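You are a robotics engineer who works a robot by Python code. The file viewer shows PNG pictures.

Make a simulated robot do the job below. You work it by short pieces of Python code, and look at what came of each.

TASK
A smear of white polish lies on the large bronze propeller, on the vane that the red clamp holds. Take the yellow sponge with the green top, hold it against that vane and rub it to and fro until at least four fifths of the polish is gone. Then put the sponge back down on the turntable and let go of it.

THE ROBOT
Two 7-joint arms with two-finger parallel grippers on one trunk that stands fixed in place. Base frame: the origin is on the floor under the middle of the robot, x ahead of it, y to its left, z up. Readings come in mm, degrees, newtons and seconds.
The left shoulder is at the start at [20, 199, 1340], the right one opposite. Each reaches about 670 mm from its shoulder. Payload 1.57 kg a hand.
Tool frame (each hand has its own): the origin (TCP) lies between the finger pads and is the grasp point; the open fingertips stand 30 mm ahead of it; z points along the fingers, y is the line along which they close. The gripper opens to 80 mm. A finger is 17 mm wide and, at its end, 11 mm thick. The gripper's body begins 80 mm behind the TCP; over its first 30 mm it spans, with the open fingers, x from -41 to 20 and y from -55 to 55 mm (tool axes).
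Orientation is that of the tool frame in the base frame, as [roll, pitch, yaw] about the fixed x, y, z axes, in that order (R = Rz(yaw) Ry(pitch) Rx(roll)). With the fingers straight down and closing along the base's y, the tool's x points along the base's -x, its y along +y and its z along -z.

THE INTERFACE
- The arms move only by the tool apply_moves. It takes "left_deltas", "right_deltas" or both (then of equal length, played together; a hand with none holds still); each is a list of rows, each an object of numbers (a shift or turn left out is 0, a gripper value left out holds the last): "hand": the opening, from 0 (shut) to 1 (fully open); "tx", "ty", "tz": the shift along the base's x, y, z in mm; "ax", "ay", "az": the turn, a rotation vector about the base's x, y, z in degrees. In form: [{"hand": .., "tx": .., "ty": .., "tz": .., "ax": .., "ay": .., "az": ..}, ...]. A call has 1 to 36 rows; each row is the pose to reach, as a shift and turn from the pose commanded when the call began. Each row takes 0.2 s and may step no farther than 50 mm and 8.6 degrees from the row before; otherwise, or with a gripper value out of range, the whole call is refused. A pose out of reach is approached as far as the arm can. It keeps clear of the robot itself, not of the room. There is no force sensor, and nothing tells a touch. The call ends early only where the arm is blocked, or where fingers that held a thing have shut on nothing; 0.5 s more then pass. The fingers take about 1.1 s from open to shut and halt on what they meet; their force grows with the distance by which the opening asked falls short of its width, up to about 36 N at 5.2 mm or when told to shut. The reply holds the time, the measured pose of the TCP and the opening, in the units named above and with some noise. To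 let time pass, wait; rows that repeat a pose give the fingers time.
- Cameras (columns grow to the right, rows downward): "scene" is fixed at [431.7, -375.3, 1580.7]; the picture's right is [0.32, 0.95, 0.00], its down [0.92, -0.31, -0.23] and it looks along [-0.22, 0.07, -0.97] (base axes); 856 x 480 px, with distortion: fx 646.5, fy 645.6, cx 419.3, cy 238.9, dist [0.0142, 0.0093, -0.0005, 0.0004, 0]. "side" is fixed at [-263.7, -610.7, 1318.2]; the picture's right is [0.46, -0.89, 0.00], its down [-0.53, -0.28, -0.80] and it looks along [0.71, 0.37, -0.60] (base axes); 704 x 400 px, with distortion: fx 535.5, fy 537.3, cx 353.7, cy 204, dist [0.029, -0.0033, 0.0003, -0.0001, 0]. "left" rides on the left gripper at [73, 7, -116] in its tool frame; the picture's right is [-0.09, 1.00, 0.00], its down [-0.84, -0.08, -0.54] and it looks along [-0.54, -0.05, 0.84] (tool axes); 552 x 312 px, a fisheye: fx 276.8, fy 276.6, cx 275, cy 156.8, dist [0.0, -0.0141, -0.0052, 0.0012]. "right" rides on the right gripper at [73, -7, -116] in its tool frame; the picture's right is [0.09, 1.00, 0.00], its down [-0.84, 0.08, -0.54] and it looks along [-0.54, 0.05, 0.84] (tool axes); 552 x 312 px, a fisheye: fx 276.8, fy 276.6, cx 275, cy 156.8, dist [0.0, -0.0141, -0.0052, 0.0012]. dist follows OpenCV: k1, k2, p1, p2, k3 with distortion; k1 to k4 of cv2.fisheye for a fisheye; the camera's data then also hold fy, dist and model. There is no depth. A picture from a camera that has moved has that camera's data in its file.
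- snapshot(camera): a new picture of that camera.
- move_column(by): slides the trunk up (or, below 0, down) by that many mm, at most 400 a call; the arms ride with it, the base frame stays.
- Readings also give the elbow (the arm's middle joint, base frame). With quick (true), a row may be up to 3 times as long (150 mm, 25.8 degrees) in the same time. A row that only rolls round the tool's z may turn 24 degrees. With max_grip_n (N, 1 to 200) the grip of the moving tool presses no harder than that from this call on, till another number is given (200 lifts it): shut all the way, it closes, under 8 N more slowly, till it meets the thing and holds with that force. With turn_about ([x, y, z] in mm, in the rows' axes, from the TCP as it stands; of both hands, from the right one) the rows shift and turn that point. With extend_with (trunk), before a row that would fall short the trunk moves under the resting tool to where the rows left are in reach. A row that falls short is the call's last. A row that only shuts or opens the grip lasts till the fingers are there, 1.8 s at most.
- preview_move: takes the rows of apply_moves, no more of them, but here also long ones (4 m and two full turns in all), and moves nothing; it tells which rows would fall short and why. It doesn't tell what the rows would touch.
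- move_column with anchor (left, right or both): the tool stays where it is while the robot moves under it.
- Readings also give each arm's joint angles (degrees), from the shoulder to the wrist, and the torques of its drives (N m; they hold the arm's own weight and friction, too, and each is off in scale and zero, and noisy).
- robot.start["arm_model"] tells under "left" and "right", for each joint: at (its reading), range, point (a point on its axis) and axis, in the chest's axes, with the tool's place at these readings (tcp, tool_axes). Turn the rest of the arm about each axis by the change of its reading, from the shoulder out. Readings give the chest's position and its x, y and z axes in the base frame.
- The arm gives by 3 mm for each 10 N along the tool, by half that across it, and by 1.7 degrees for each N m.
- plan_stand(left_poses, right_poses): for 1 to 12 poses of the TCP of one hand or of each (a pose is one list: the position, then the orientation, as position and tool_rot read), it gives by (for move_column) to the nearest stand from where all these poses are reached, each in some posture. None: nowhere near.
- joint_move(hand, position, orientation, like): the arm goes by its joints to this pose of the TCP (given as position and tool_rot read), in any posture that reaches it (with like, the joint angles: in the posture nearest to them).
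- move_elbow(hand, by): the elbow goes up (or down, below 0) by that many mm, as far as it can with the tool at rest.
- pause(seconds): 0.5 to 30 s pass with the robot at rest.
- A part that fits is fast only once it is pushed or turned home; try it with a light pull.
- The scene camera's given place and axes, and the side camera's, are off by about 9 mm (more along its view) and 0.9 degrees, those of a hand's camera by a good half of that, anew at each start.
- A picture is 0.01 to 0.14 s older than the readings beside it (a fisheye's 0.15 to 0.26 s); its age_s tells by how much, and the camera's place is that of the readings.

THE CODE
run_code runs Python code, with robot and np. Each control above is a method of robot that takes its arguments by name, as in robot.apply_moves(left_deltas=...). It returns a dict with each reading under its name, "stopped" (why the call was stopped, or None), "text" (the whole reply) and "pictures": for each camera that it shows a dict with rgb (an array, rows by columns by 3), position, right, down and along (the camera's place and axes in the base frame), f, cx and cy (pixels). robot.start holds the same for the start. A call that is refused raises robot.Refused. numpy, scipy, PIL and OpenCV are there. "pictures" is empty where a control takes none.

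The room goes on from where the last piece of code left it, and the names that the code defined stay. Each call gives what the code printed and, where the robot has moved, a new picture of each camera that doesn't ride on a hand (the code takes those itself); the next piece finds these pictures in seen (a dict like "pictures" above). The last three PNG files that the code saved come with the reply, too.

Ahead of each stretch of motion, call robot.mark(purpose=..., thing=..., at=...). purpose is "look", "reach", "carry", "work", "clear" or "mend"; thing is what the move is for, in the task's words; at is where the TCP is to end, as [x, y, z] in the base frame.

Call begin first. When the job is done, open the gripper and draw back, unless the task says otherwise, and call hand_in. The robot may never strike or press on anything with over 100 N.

Request:
begin()

```text
The code runs in /workdir/runs/start0.
time: 0.0
left_position: [241.7, -8.3, 977.1]
left_tool_rot: [180.0, 0.0, 180.0]
left_opening: 79.9
left_joint angles: [15.6, -7.2, -46.1, 98.9, 6.9, -114.7, 49.1]
left_joint torques: [4.34, -4.22, 0.55, 3.16, 0.03, -0.06, -0.04]
left_elbow: [103.7, 149.4, 1118.6]
right_position: [240.8, -253.5, 929.1]
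right_tool_rot: [-180.0, 0.0, -180.0]
right_opening: 80.0
right_joint angles: [-2.6, 38.3, -18.4, 111.4, 35.0, -93.7, 27.1]
right_joint torques: [3.4, 3.16, 2.54, 2.03, 0.02, -0.04, 0.01]
right_elbow: [34.1, -340.3, 1146.9]
trunk travel left (down, up): [-715.0, 525.0]
chest position: [-1.1, 0.8, 1339.5]
chest axes: [[1.0, 0.0, 0.0], [0.0, 1.0, 0.0], [0.0, 0.0, 1.0]]
at 0 s; pictures: scene, side
```

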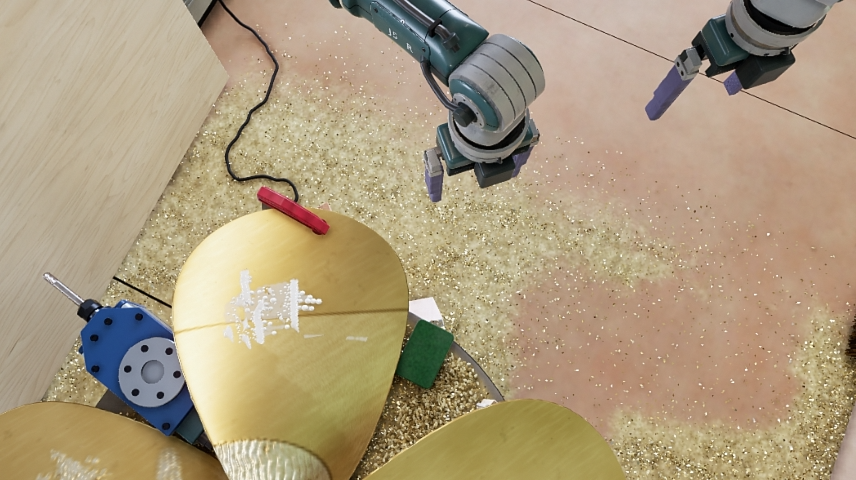

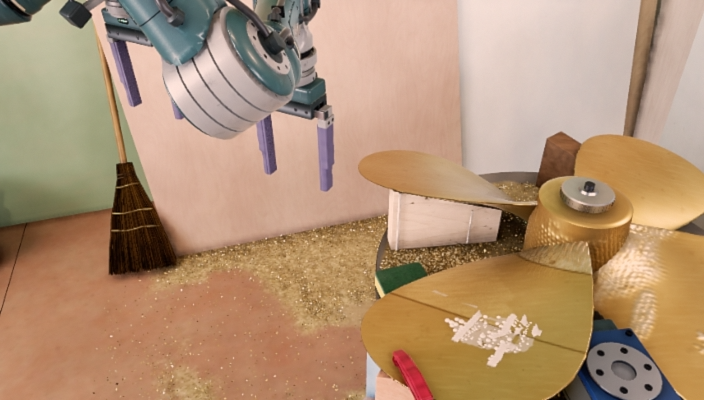

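```python
import cv2, json
from PIL import Image
S=robot.start
print(S.keys())
for k,p in S['pictures'].items():
    print(k,{a:(b if a!='rgb' else b.shape) for a,b in p.items()})
print(json.dumps(S['arm_model'],default=lambda x:np.array(x).tolist()))
def crop(p,box,sc,name):
    im=Image.fromarray(p['rgb'] if isinstance(p,dict) else p).crop(box)
    im=im.resize((im.width*sc,im.height*sc),Image.BICUBIC); im.save(name)
crop(S['pictures']['scene'],(150,170,530,480),3,'a.png')
crop(S['pictures']['side'],(340,180,640,400),4,'b.png')
r=robot.snapshot(camera='right')
print(r['text'])
crop(r['pictures']['right'],(0,0,552,312),2,'c.png')
```

```text
dict_keys(['stopped', 'text', 'time', 'left_position', 'left_tool_rot', 'left_opening', 'left_joint angles', 'left_joint torques', 'left_elbow', 'right_position', 'right_tool_rot', 'right_opening', 'right_joint angles', 'right_joint torques', 'right_elbow', 'trunk travel left (down, up)', 'chest position', 'chest axes', 'pictures', 'arm_model'])
scene {'position': array([ 431.7, -375.3, 1580.7]), 'right': array([0.3194, 0.9476, 0.    ]), 'down': array([ 0.9226, -0.3109, -0.2284]), 'along': array([-0.2165,  0.0729, -0.9736]), 'f': 646.5, 'cx': 419.3, 'cy': 238.9, 'fy': 645.6, 'dist': array([ 0.0142,  0.0093, -0.0005,  0.0004,  0.    ]), 'model': 'radial', 'age_s': 0.019, 'rgb': (480, 856, 3)}
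right {'position': array([ 165.6, -260.3, 1045.3]), 'right': array([-9.320e-02,  9.957e-01,  5.000e-04]), 'down': array([0.8359, 0.0781, 0.5433]), 'along': array([ 0.5409,  0.0511, -0.8395]), 'f': 276.8, 'cx': 275.0, 'cy': 156.8, 'fy': 276.6, 'dist': array([ 0.    , -0.0141, -0.0052,  0.0012]), 'model': 'fisheye', 'age_s': 0.179, 'rgb': (312, 552, 3)}
left {'position': array([ 1.6960e+02, -1.0000e+00,  1.0925e+03]), 'right': array([ 0.091 ,  0.9959, -0.    ]), 'down': array([ 0.8371, -0.0765,  0.5416]), 'along': array([ 0.5394, -0.0493, -0.8406]), 'f': 276.8, 'cx': 275.0, 'cy': 156.8, 'fy': 276.6, 'dist': array([ 0.    , -0.0141, -0.0052,  0.0012]), 'model': 'fisheye', 'age_s': 0.199, 'rgb': (312, 552, 3)}
side {'position': array([-263.7, -610.7, 1318.2]), 'right': array([ 0.4618, -0.887 ,  0.    ]), 'down': array([-0.5283, -0.275 , -0.8033]), 'along': array([ 0.7125,  0.3709, -0.5955]), 'f': 535.5, 'cx': 353.7, 'cy': 204.0, 'fy': 537.3, 'dist': array([ 0.029 , -0.0033,  0.0003, -0.0001,  0.    ]), 'model': 'radial', 'age_s': 0.046, 'rgb': (400, 704, 3)}
{"left": {"at": [15.55, -7.19, -46.06, 98.92, 6.92, -114.69, 49.07], "range": [[-66.0, 170.0], [-23.0, 147.0], [-147.0, 147.0], [2.0, 144.0], [-164.0, 164.0], [-115.0, 115.0], [-172.0, 172.0]], "point": [[20.0, 137.8, 0.0], [20.0, 198.9, 0.0], [39.1, 190.0, -68.6], [100.5, 150.3, -221.5], [152.1, 95.7, -215.6], [241.4, -7.4, -152.9], [241.4, -7.4, -207.9]], "axis": [[0.0, -1.0, 0.0], [0.9634, 0.0, 0.2681], [-0.266, 0.1251, 0.9558], [-0.717, -0.6884, -0.1094], [-0.5953, 0.6864, -0.4177], [-0.7555, -0.6552, 0.0], [0.0, 0.0, 1.0]], "slides": [false, false, false, false, false, false, false], "tcp": [241.4, -7.4, -362.9], "tool_axes": [[-1.0, 0.0, 0.0], [0.0, 1.0, 0.0], [0.0, 0.0, -1.0]]}, "right": {"at": [-2.62, 38.26, -18.36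, 111.36, 34.99, -93.68, 27.13], "range": [[-66.0, 170.0], [-23.0, 147.0], [-147.0, 147.0], [2.0, 144.0], [-164.0, 164.0], [-115.0, 115.0], [-172.0, 172.0]], "point": [[20.0, -137.8, 0.0], [20.0, -198.9, 0.0], [17.4, -243.4, -56.3], [36.0, -340.6, -193.9], [106.8, -321.1, -210.8], [240.1, -252.7, -201.2], [240.1, -252.7, -256.2]], "axis": [[0.0, -1.0, 0.0], [-0.999, 0.0, 0.0457], [-0.0359, -0.6193, -0.7843], [0.3415, -0.7452, 0.5728], [0.8878, 0.4558, 0.0638], [0.4567, -0.8896, 0.0006], [0.0, -0.0007, -1.0]], "slides": [false, false, false, false, false, false, false], "tcp": [240.1, -252.8, -411.2], "tool_axes": [[-1.0, -0.0009, 0.0], [-0.0009, 1.0, -0.0007], [0.0, -0.0007, -1.0]]}}
taken
at 0 s; pictures: a.png, b.png, c.png
```

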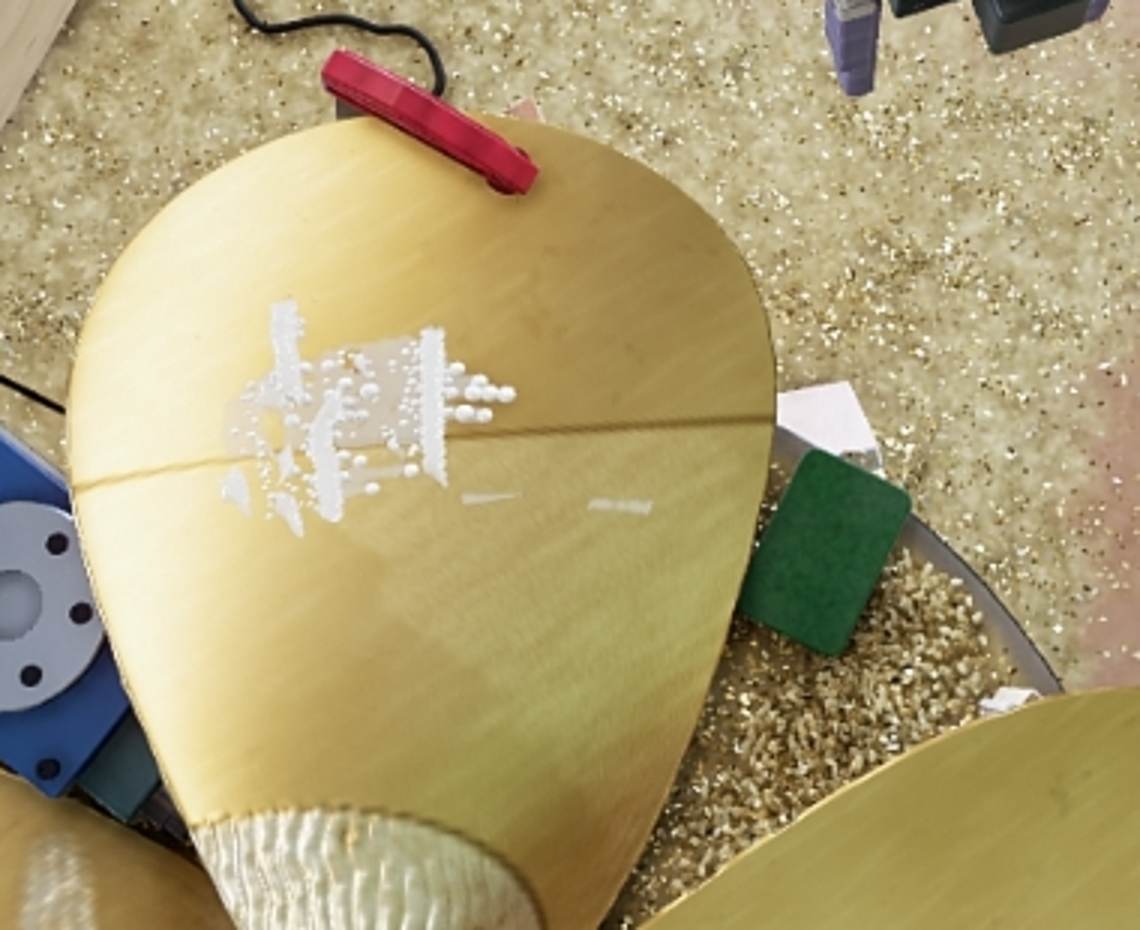

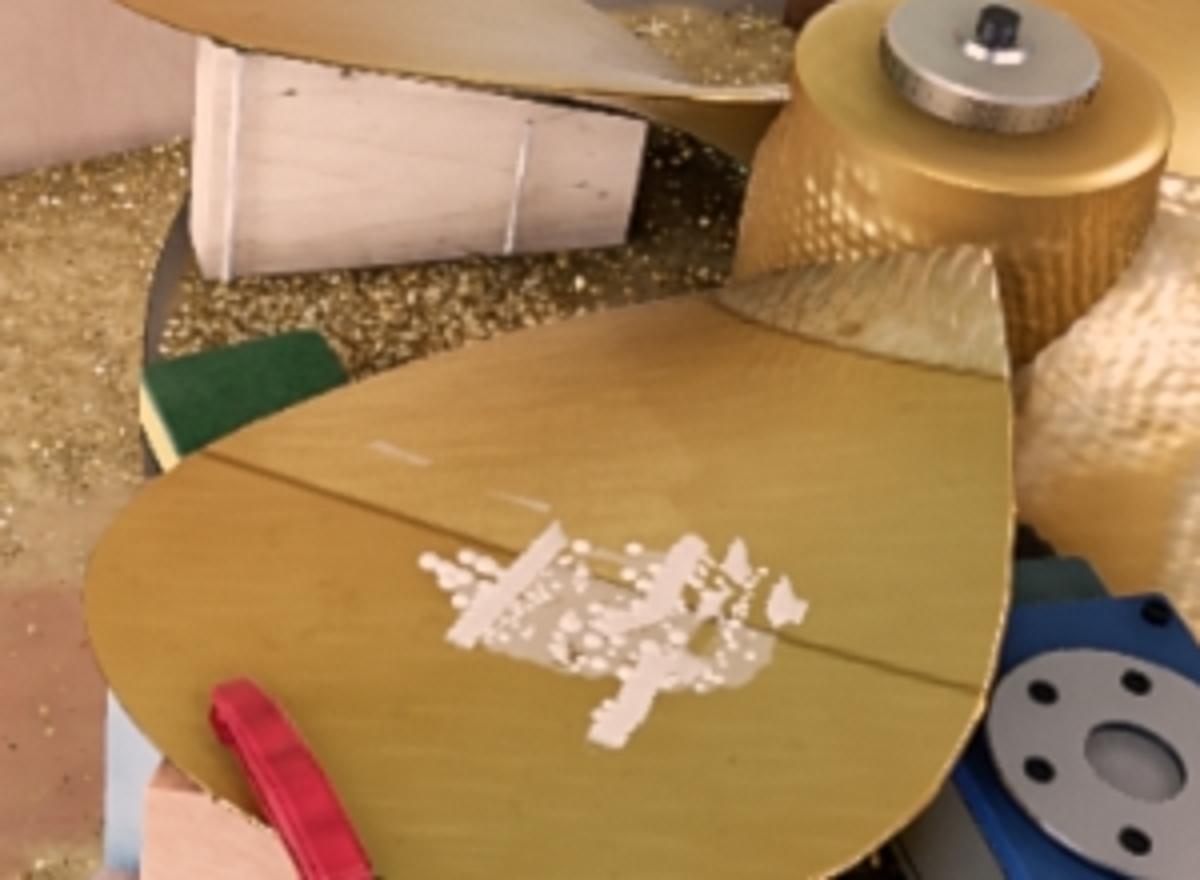

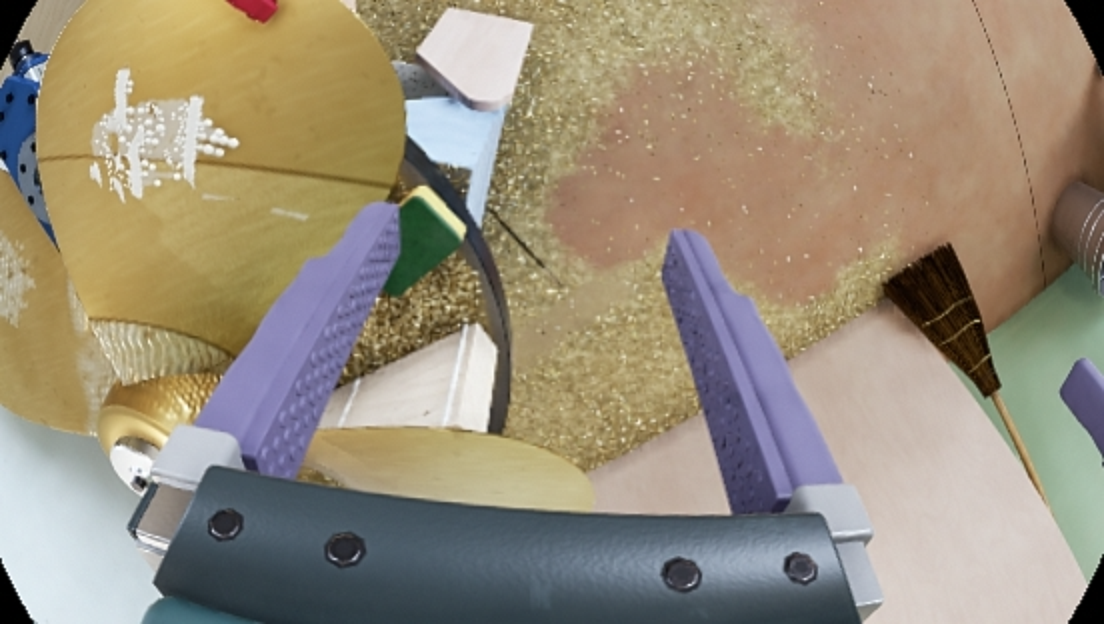

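```python
from scipy.spatial.transform import Rotation as Rot
from scipy.optimize import least_squares
def K_(p): return np.array([[p['f'],0,p['cx']],[0,p['fy'],p['cy']],[0,0,1.]])
def Rm(p):
    M=np.array([p['right'],p['down'],p['along']],float); u,s,v=np.linalg.svd(M); return u@v
def ray(p,uv):
    uv=np.array(uv,float).reshape(-1,1,2)
    if p['model']=='fisheye': n=cv2.fisheye.undistortPoints(uv,K_(p),np.array(p['dist'],float))
    else: n=cv2.undistortPoints(uv,K_(p),np.array(p['dist'],float))
    n=n.reshape(-1,2); d=np.c_[n,np.ones(len(n))]@Rm(p); d/=np.linalg.norm(d,axis=1)[:,None]
    return d[0] if len(d)==1 else d
def proj(p,X):
    X=np.array(X,float).reshape(-1,3); c=(X-p['position'])@Rm(p).T
    if p['model']=='fisheye':
        r=np.hypot(c[:,0],c[:,1]); th=np.arctan2(r,c[:,2]); k=p['dist']
        td=th*(1+k[0]*th**2+k[1]*th**4+k[2]*th**6+k[3]*th**8)
        uv=np.c_[p['f']*td*c[:,0]/np.maximum(r,1e-9)+p['cx'],p['fy']*td*c[:,1]/np.maximum(r,1e-9)+p['cy']]
    else:
        uv=cv2.projectPoints(c,np.zeros(3),np.zeros(3),K_(p),np.array(p['dist'],float))[0].reshape(-1,2)
    return uv[0] if len(uv)==1 else uv
def tri(obs):
    A=np.zeros((3,3));b=np.zeros(3)
    for p,uv in obs:
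        d=ray(p,uv);M=np.eye(3)-np.outer(d,d);A+=M;b+=M@p['position']
    X=np.linalg.solve(A,b)
    return X,[np.round(proj(p,X)-uv,1) for p,uv in obs]
def onz(p,uv,z):
    d=ray(p,uv); return p['position']+d*(z-p['position'][2])/d[2]
P0=S['pictures']
def gcrop(p,box,sc,name,step=10):
    from PIL import ImageDraw
    im=Image.fromarray(p['rgb']).crop(box); im=im.resize((im.width*sc,im.height*sc),Image.BICUBIC)
    d=ImageDraw.Draw(im)
    for x in range((box[0]//step+1)*step,box[2],step):
        X=(x-box[0]+.5)*sc; d.line([(X,0),(X,8)],fill=(255,0,0)); d.text((X+2,8),str(x),fill=(255,0,0))
        for y in range((box[1]//step+1)*step,box[3],step):
            Y=(y-box[1]+.5)*sc; d.ellipse([X-1,Y-1,X+1,Y+1],fill=(0,0,255))
    for y in range((box[1]//step+1)*step,box[3],step):
        Y=(y-box[1]+.5)*sc; d.line([(0,Y),(8,Y)],fill=(255,0,0)); d.text((10,Y-4),str(y),fill=(255,0,0))
    im.save(name)
gcrop(P0['scene'],(210,260,380,360),7,'a.png')
gcrop(P0['side'],(420,280,560,380),8,'b.png')
gcrop(P0['right'],(30,20,170,120),8,'c.png')
```

```text
at 0 s; pictures: a.png, b.png, c.png
```

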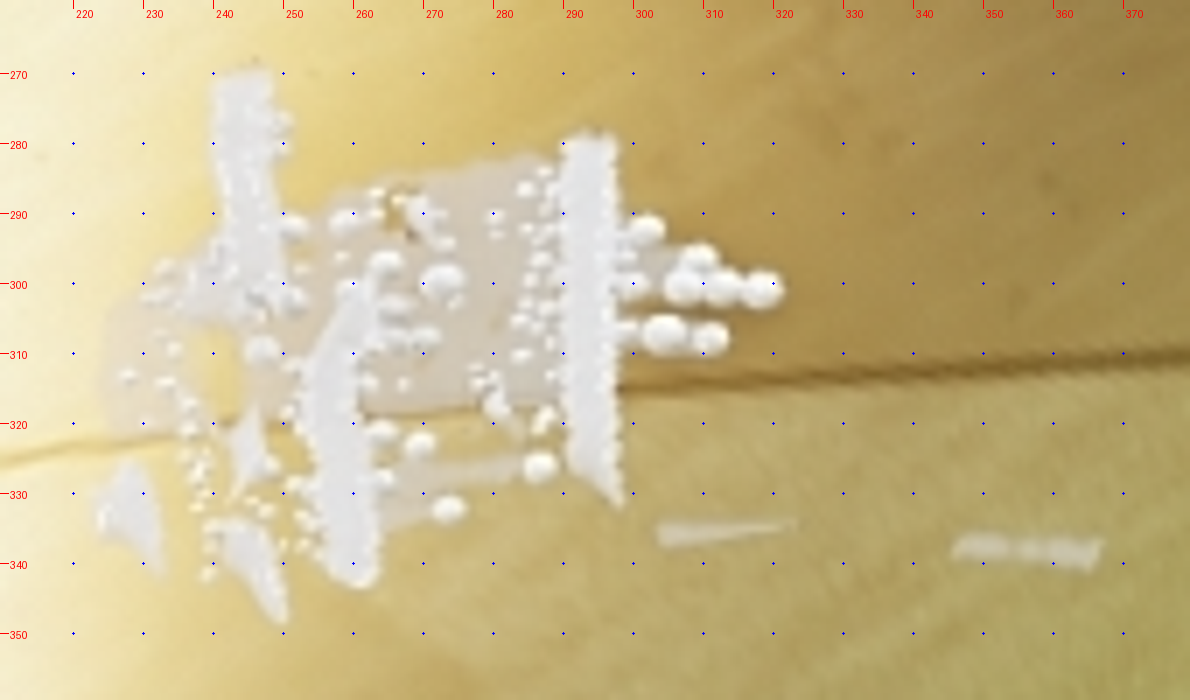

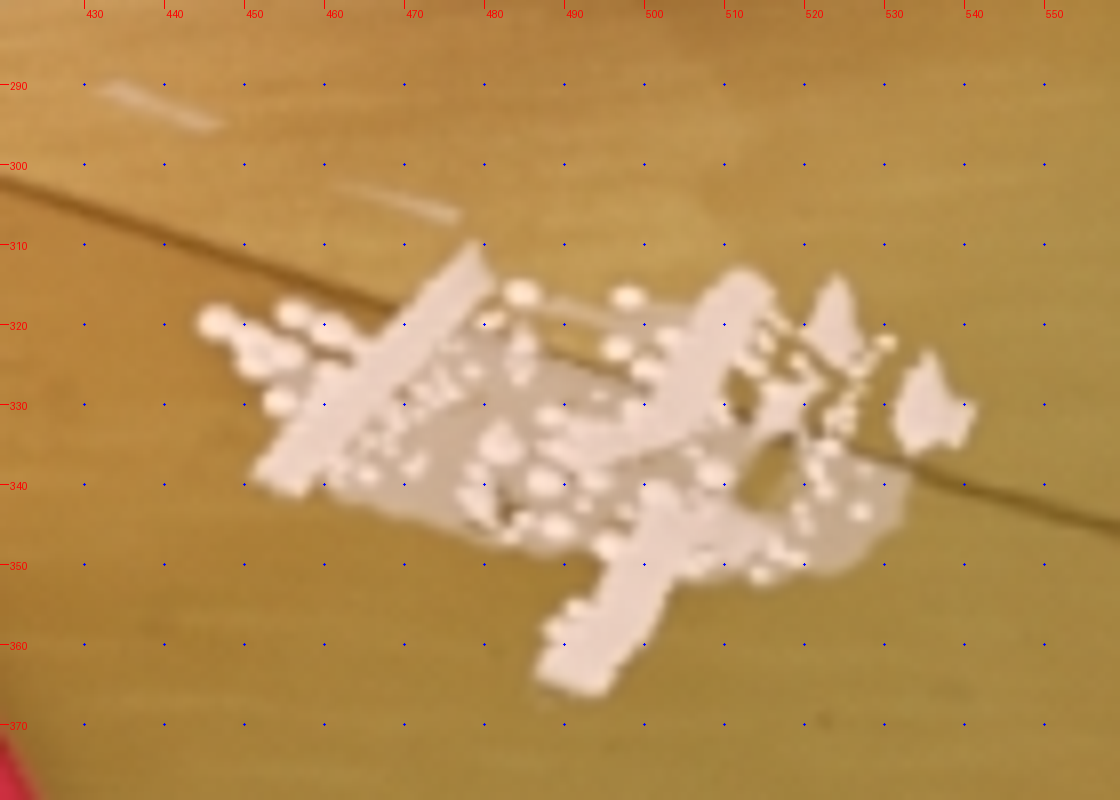

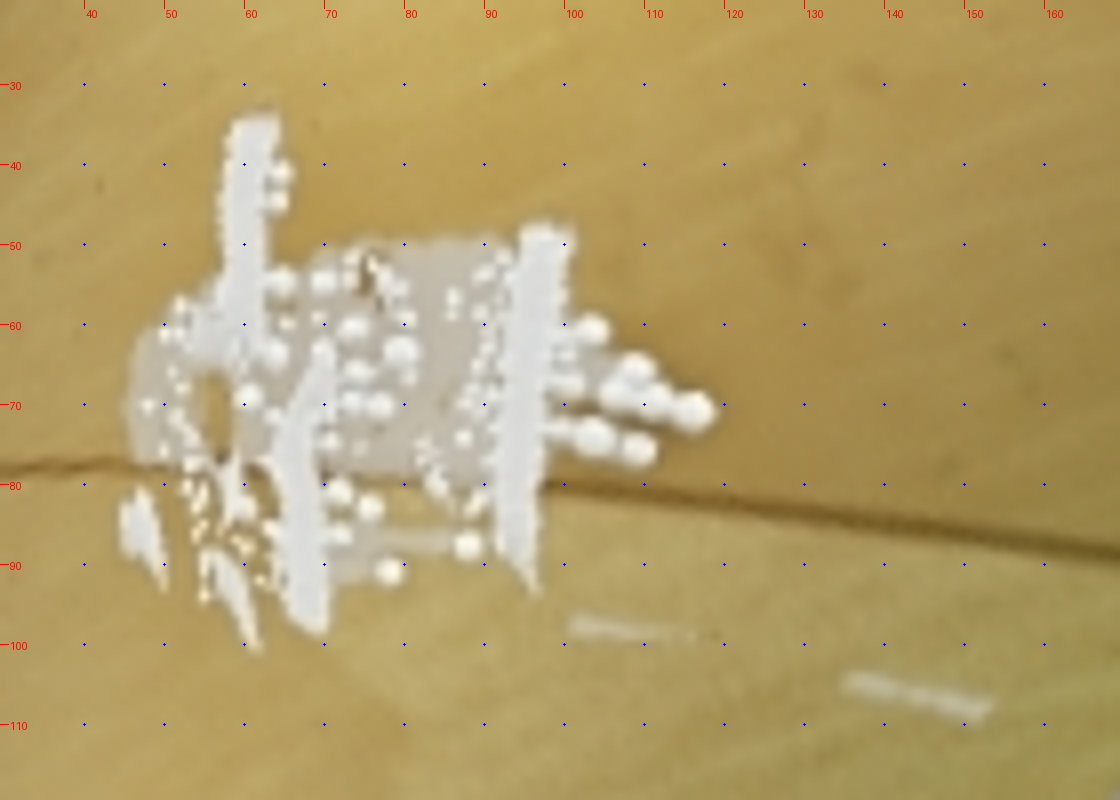

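```python
gcrop(P0['scene'],(380,285,510,420),7,'a.png')
gcrop(P0['right'],(180,70,270,170),9,'b.png')
gcrop(P0['left'],(0,0,276,200),4,'c.png',20)
```

```text
at 0 s; pictures: a.png, b.png, c.png
```

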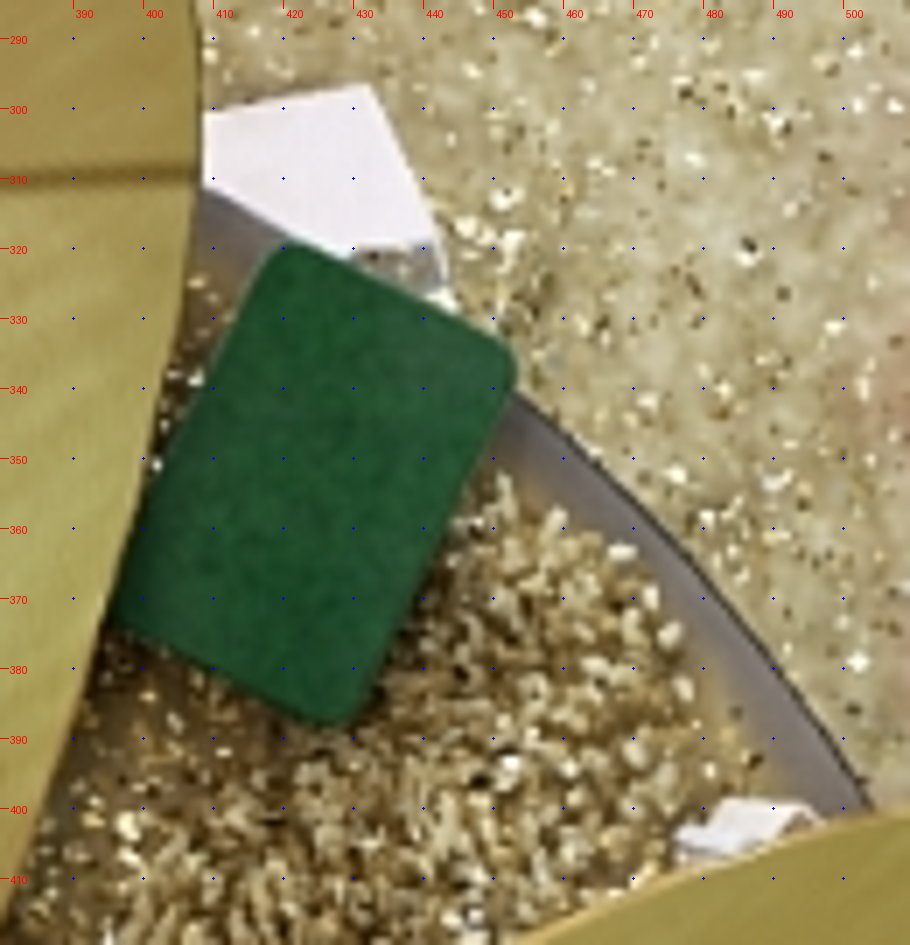

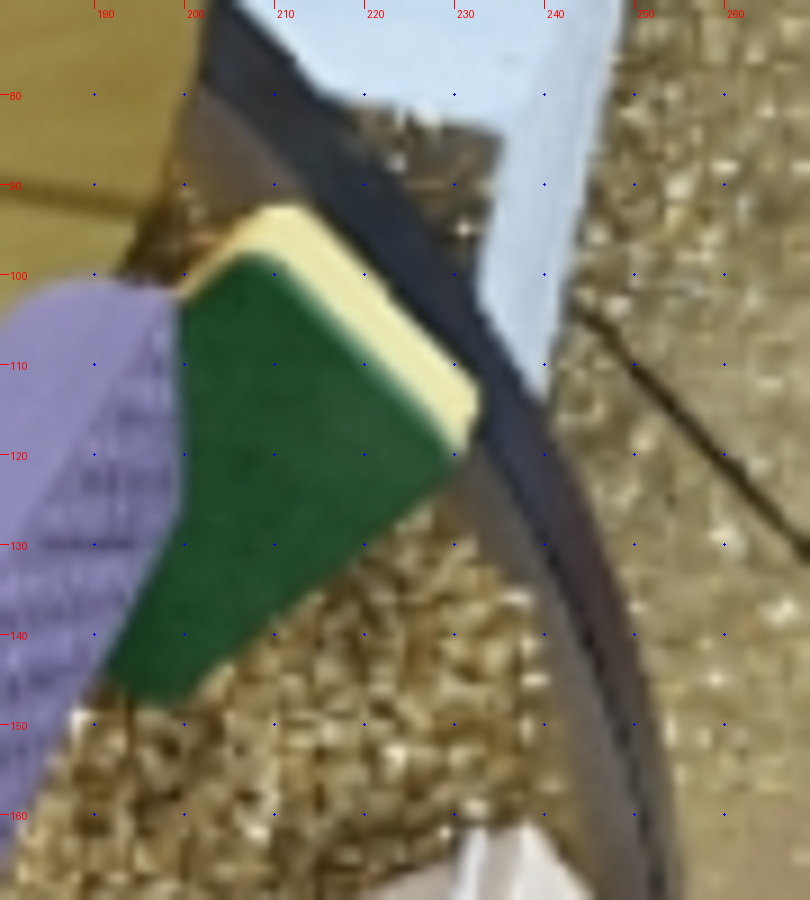

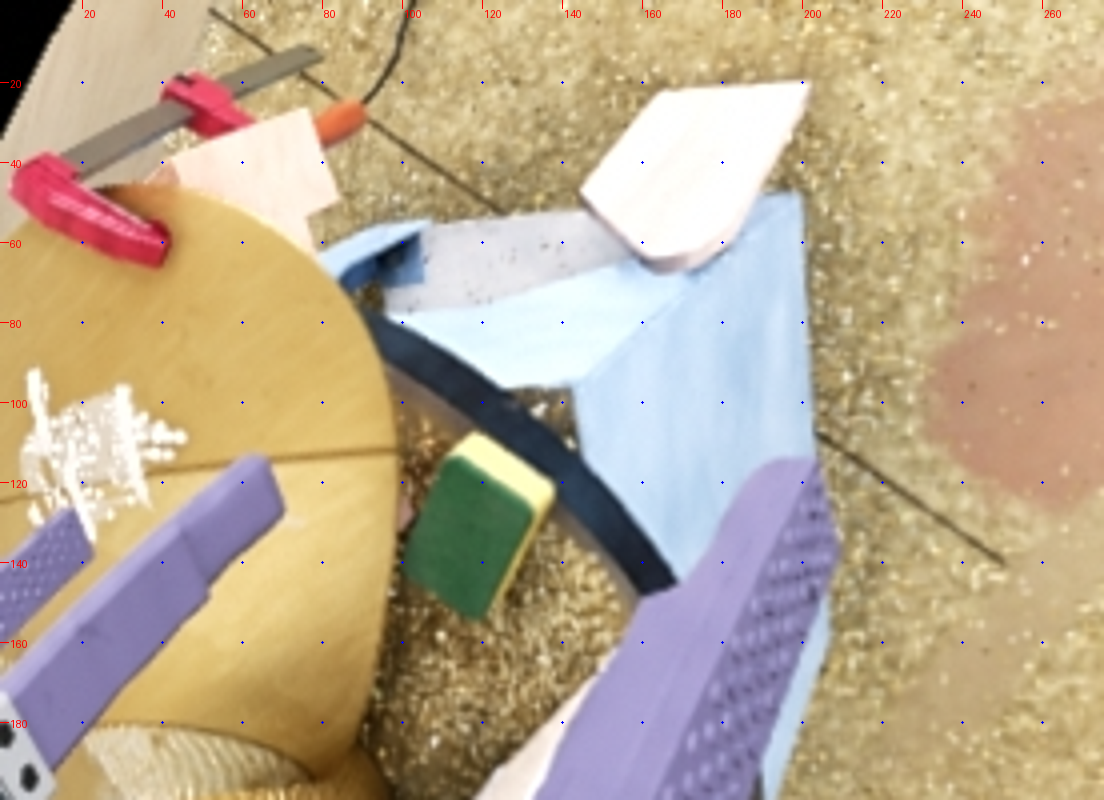

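```python
gcrop(P0['side'],(355,230,465,320),9,'a.png')
gcrop(P0['side'],(90,70,360,210),4,'b.png')
gcrop(P0['scene'],(400,50,780,220),3,'c.png',20)
```

```text
at 0 s; pictures: a.png, b.png, c.png
```

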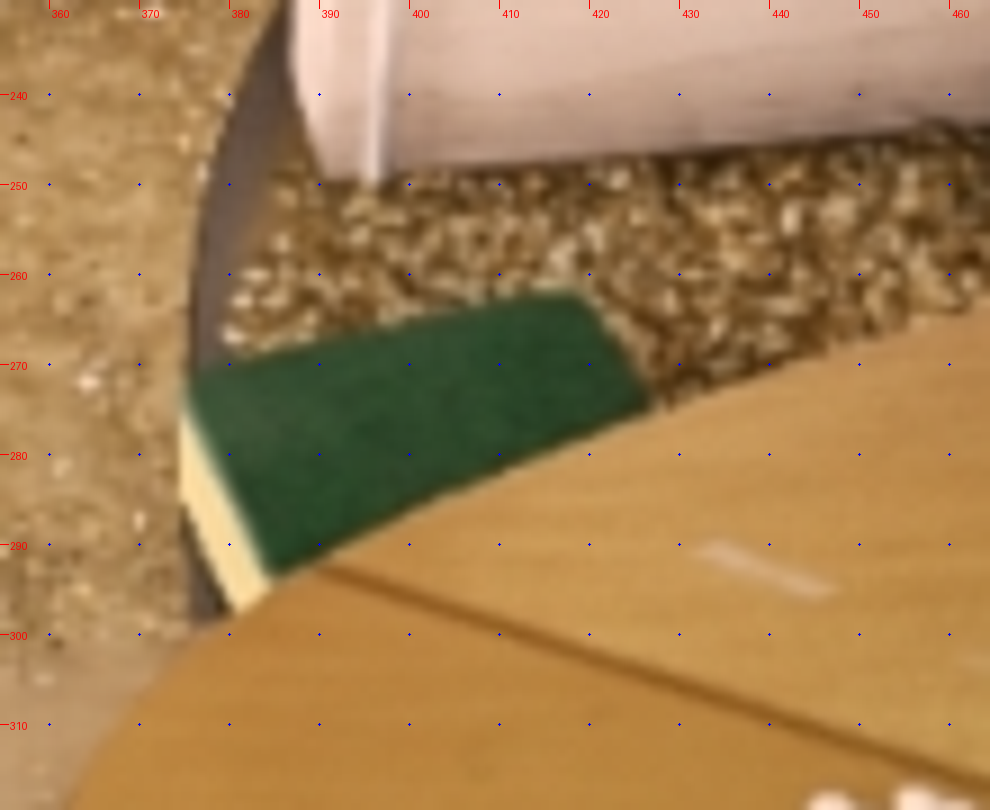

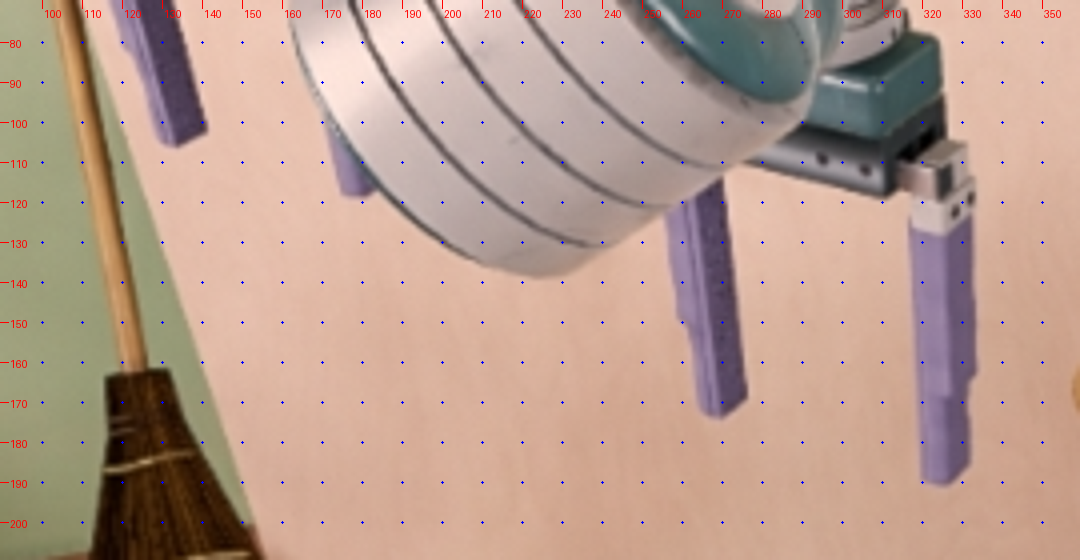

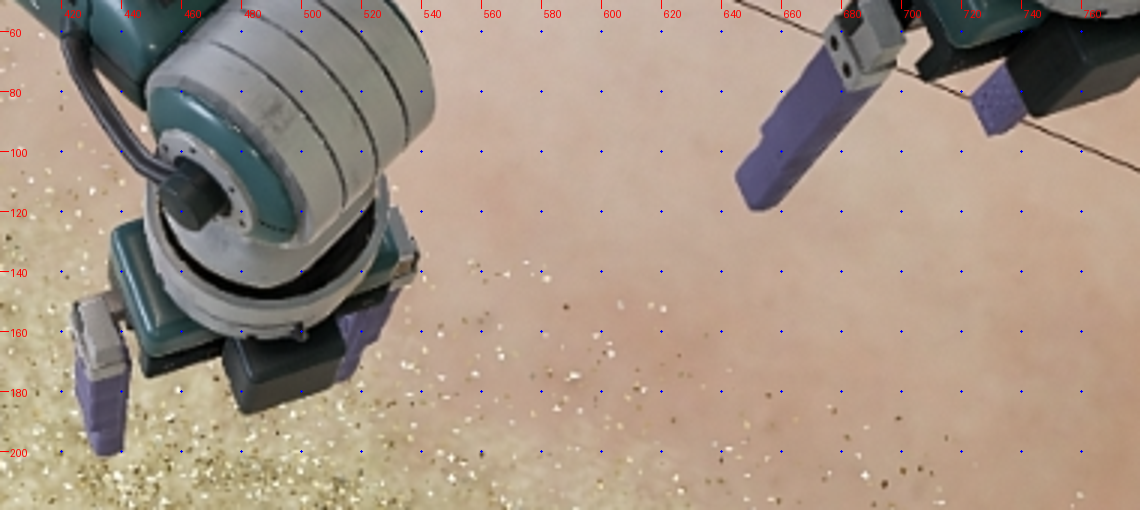

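```python
F={
'A':dict(scene=(318.5,300.8),side=(446.5,319.8),right=(116.2,70.8),left=(44.3,108.7)),
'B':dict(scene=(311,307.8),side=(456,318.5),right=(109.2,75.6)),
'C':dict(scene=(286.7,326.2),side=(484.7,316.2),right=(88,87.6)),
'D':dict(scene=(273.7,332.1),side=(498,316.6),right=(78.2,90.8)),
'E':dict(scene=(302,292),side=(454.4,329.6),right=(103.5,60.6)),
'F':dict(scene=(244.3,269.5),side=(490.5,365),right=(61.3,33.8),left=(8,91.5)),
'G':dict(scene=(250,348.7),side=(524.3,313.7),right=(61.8,101)),
'H':dict(scene=(233,342.5),side=(535.5,323.3),right=(50.2,93.2)),
'I':dict(scene=(356,338.2),side=(439.5,292.8),right=(144.3,106.5)),
'J':dict(scene=(303.5,336),side=(476.8,306.5),right=(100.7,97.5)),
'K':dict(scene=(298.5,332),side=(478.7,309.7),right=(96.5,93.8)),
'L':dict(scene=(407.5,309.8),side=(389,292),right=(197,93),left=(98.3,112)),
'M':dict(scene=(215.3,282),side=(522.7,369.5),right=(42,42.7)),
's1':dict(scene=(419.8,319),right=(207.5,97.5),left=(113,113.3)),
's2':dict(scene=(453,335.5),right=(230.3,120),left=(132.7,126.5),side=(375.5,271.5)),
's3':dict(scene=(428.3,388),right=(198.5,148),left=(118.7,154),side=(418.5,262.3)),
}
for k,o in F.items():
    X,e=tri([(P0[c],uv) for c,uv in o.items()]); print(k,X.round(1),e)
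for h in ('left','right'):
    for s in (-1,1):
        X=np.array(S[h+'_position'])+[0,s*45.5,-30]
        print(h,s,[(c,proj(P0[c],X).round(1)) for c in P0])
gcrop(P0['left'],(0,0,552,312),2,'a.png',40)
gcrop(P0['scene'],(60,170,350,440),4,'b.png',20)
gcrop(P0['side'],(480,160,704,400),5,'c.png',20)
```

```text
A [ 271.  -476.   699.7] [array([-6.4, -0.4]), array([-7.2,  3.7]), array([0.6, 4.1]), array([-0.2,  2.6])]
B [ 278.8 -488.3  704.1] [array([-6.4,  0.4]), array([-6.8,  2.3]), array([-0.1,  5.5])]
C [ 293.7 -525.5  713.1] [array([-7. ,  0.6]), array([-7.3,  2.6]), array([-0. ,  5.5])]
D [ 296.6 -543.2  718.1] [array([-7.1,  0.7]), array([-7.7,  2.9]), array([-0.2,  5.5])]
E [ 254.8 -493.3  707.7] [array([-6.4,  0.4]), array([-7.2,  2.2]), array([-0.3,  5.5])]
F [ 202.6 -556.4  724.6] [array([-7.1, -0.5]), array([-9.4,  3.9]), array([-0.2,  3.8]), array([-0.2,  2.6])]
G [ 309.2 -576.1  727.8] [array([-7. ,  0.8]), array([-7.9,  3.5]), array([-0.5,  5.6])]
H [ 294.1 -594.2  732.8] [array([-7.6,  0.2]), array([-8.1,  3.5]), array([-0.1,  5.9])]
I [ 335.8 -444.   684. ] [array([-6.3,  0.7]), array([-6. ,  2.5]), array([0.2, 5.5])]
J [ 312.7 -508.7  706.5] [array([-6.8,  0.7]), array([-7.1,  2.8]), array([-0.1,  5.6])]
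K [ 305.5 -513.4  709.2] [array([-7.1,  0.6]), array([-7.1,  2.7]), array([0.1, 5.6])]
L [ 317.5 -363.1  660.8] [array([-5.7, -0.1]), array([-6.2,  3.7]), array([0.6, 4.2]), array([-0.3,  2.9])]
M [ 210.6 -595.5  733.3] [array([-7. ,  0.7]), array([-9.1,  2.5]), array([-0.8,  4.9])]
s1 [ 331.8 -348.2  629.9] [array([-4.7, -0.8]), array([3.8, 1.6]), array([0. , 0.4])]
s2 [ 371.8 -312.1  635.8] [array([-5.5,  0.5]), array([1.8, 4.2]), array([-1.2,  3.6]), array([-6. ,  4.7])]
s3 [ 430.8 -371.1  636.5] [array([-6.4,  0.9]), array([0.6, 3.7]), array([-0.2,  2.8]), array([-6.2,  4.1])]
left -1 [('scene', array([651.5, 114.8])), ('right', array([539.5, 191.9])), ('left', array([199.3, 133.2])), ('side', array([175.9, 120.5]))]
left 1 [('scene', array([731.3,  89. ])), ('right', array([575.2, 191.5])), ('left', array([350.2, 120.9])), ('side', array([129.9, 107.3]))]
right -1 [('scene', array([429.6, 198.8])), ('right', array([199.1, 124.2])), ('left', array([ 20.9, 137.2])), ('side', array([321.5, 192.5]))]
right 1 [('scene', array([507.3, 173.6])), ('right', array([348.1, 136.5])), ('left', array([ 67.3, 126.3])), ('side', array([265.9, 175.2]))]
at 0 s; pictures: a.png, b.png, c.png
```

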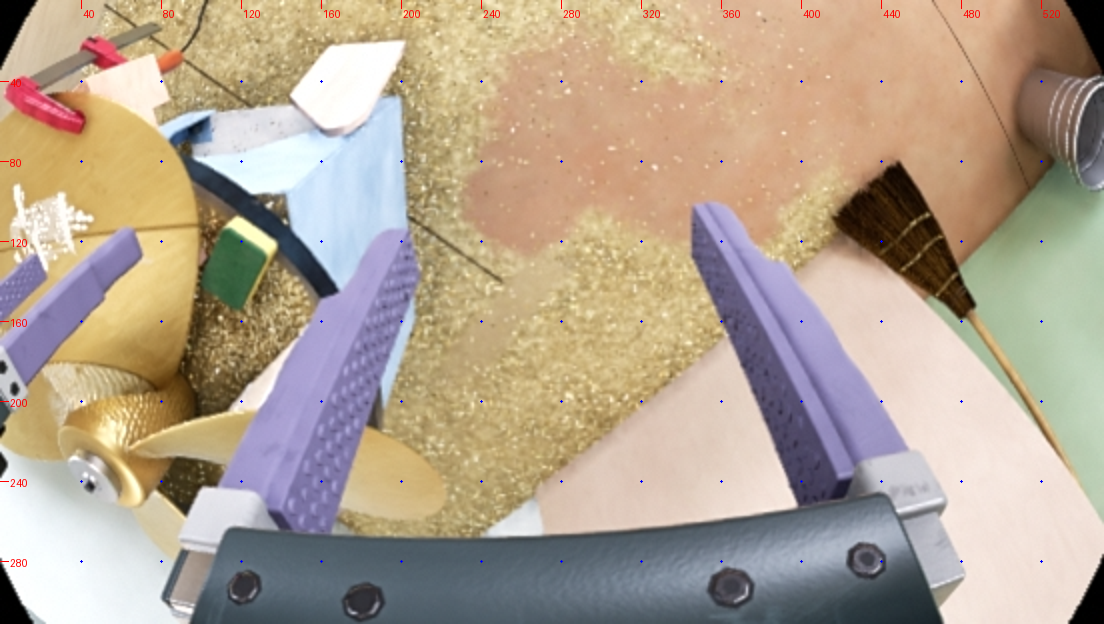

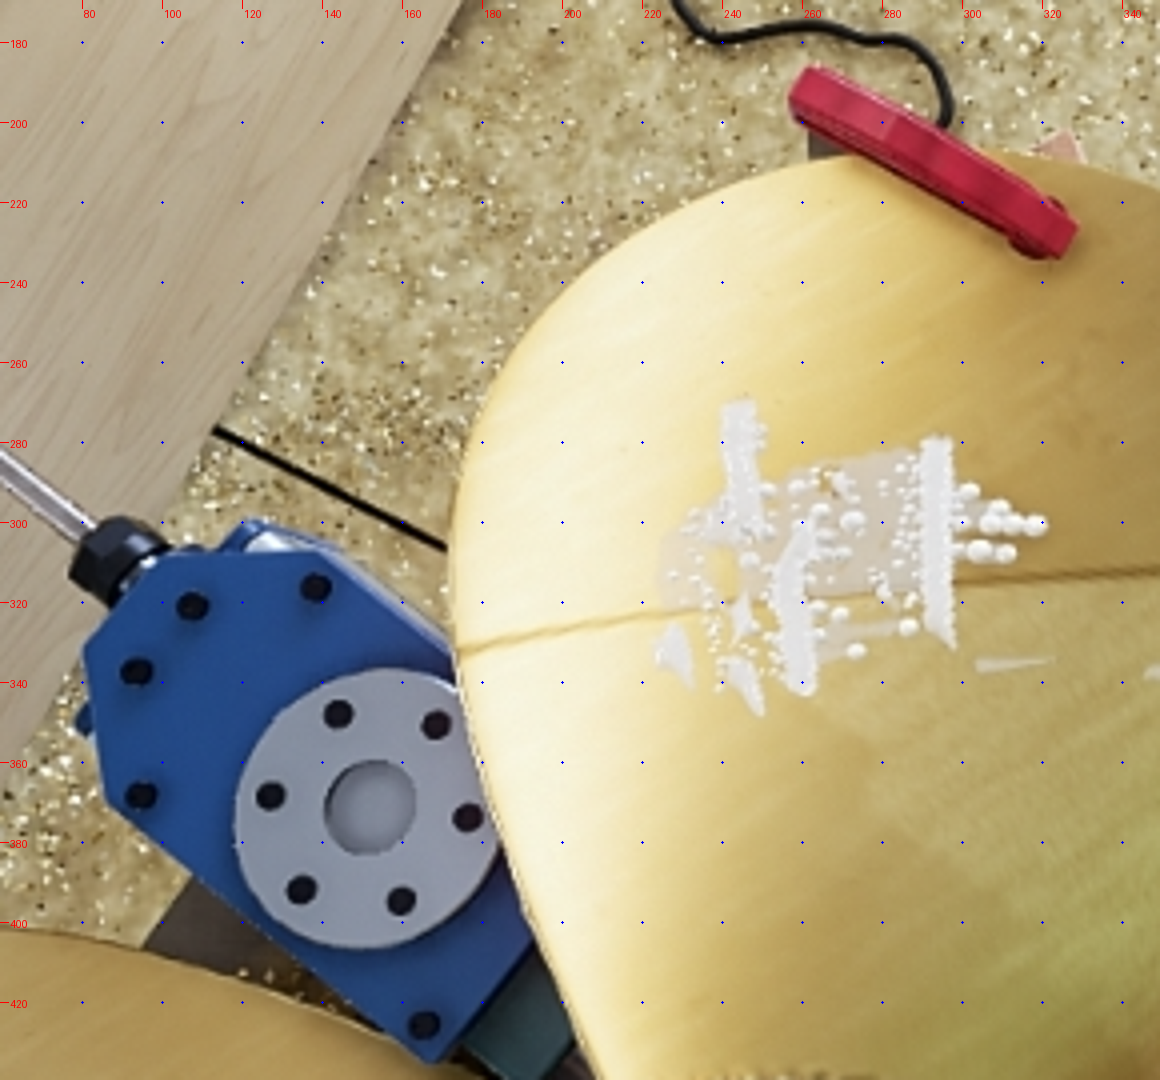

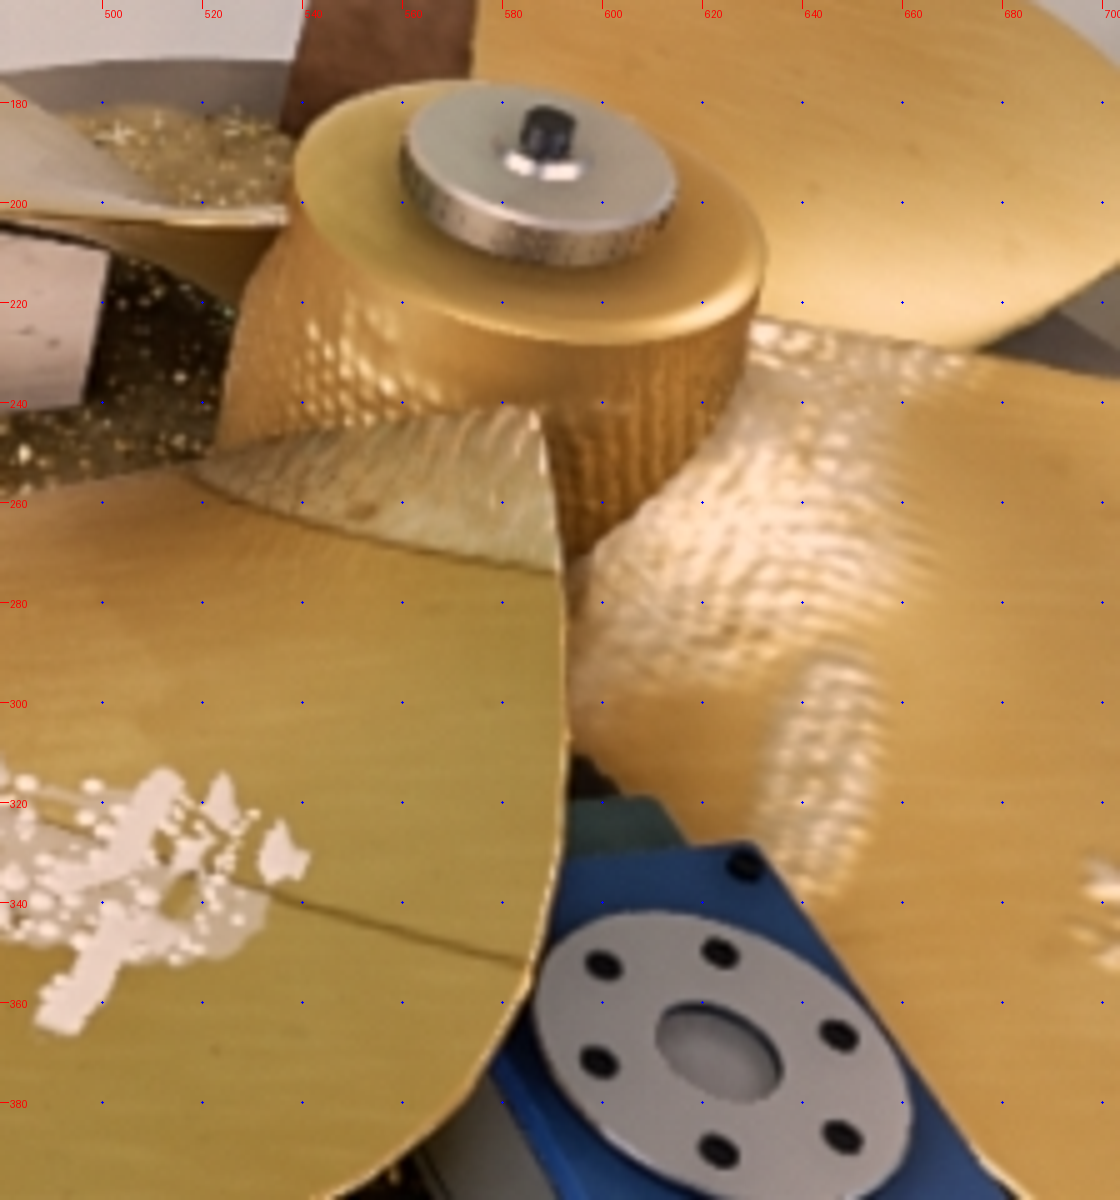

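```python
from PIL import ImageDraw
def Rtool(rot): return Rot.from_euler('xyz',rot,degrees=True).as_matrix()
def fing_lines(pos,rot,op):
    R=Rtool(rot);L=[]
    for s in (-1,1):
        c=[np.array([x,s*y,30.]) for x,y in ((8.5,op/2),(-8.5,op/2),(-8.5,op/2+11),(8.5,op/2+11))]
        L.append([pos+R@q for q in c+[c[0]]])
        for q in c: L.append([pos+R@q,pos+R@(q-[0,0,25])])
    return L
def ov(p,box,sc,lines=(),pts=(),step=10):
    gcrop(p,box,sc,'/tmp/t.png',step); im=Image.open('/tmp/t.png').convert('RGB'); d=ImageDraw.Draw(im)
    for L in lines:
        uv=(proj(p,L)-box[:2]+.5)*sc; d.line([tuple(q) for q in uv],fill=(0,255,0))
    for X in pts:
        q=(proj(p,X)-box[:2]+.5)*sc; d.ellipse([q[0]-3,q[1]-3,q[0]+3,q[1]+3],outline=(255,0,255))
    return im
def mont(ims,name,nc=2):
    w=max(i.width for i in ims);h=max(i.height for i in ims);nr=(len(ims)+nc-1)//nc
    M=Image.new('RGB',(w*nc,h*nr))
    for k,i in enumerate(ims): M.paste(i,(w*(k%nc),h*(k//nc)))
    M.save(name)
FL=sum([fing_lines(np.array(S[h+'_position']),S[h+'_tool_rot'],80) for h in ('left','right')],[])
def bx(u,v,r=25): return (u-r,v-r,u+r,v+r)
mont([ov(P0['scene'],bx(*c),8,FL) for c in ((432,190),(655,105),(732,85))]+[ov(P0['side'],bx(*c),8,FL) for c in ((325,180),(268,165),(133,100))],'a.png',3)
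mont([ov(P0['right'],bx(*c,30),7,FL) for c in ((190,120),(348,130),(521,190))]+[ov(P0['left'],bx(*c,30),7,FL) for c in ((195,130),(355,120),(45,130))],'b.png',3)
```

```text
at 0 s; pictures: a.png, t.png, b.png
```

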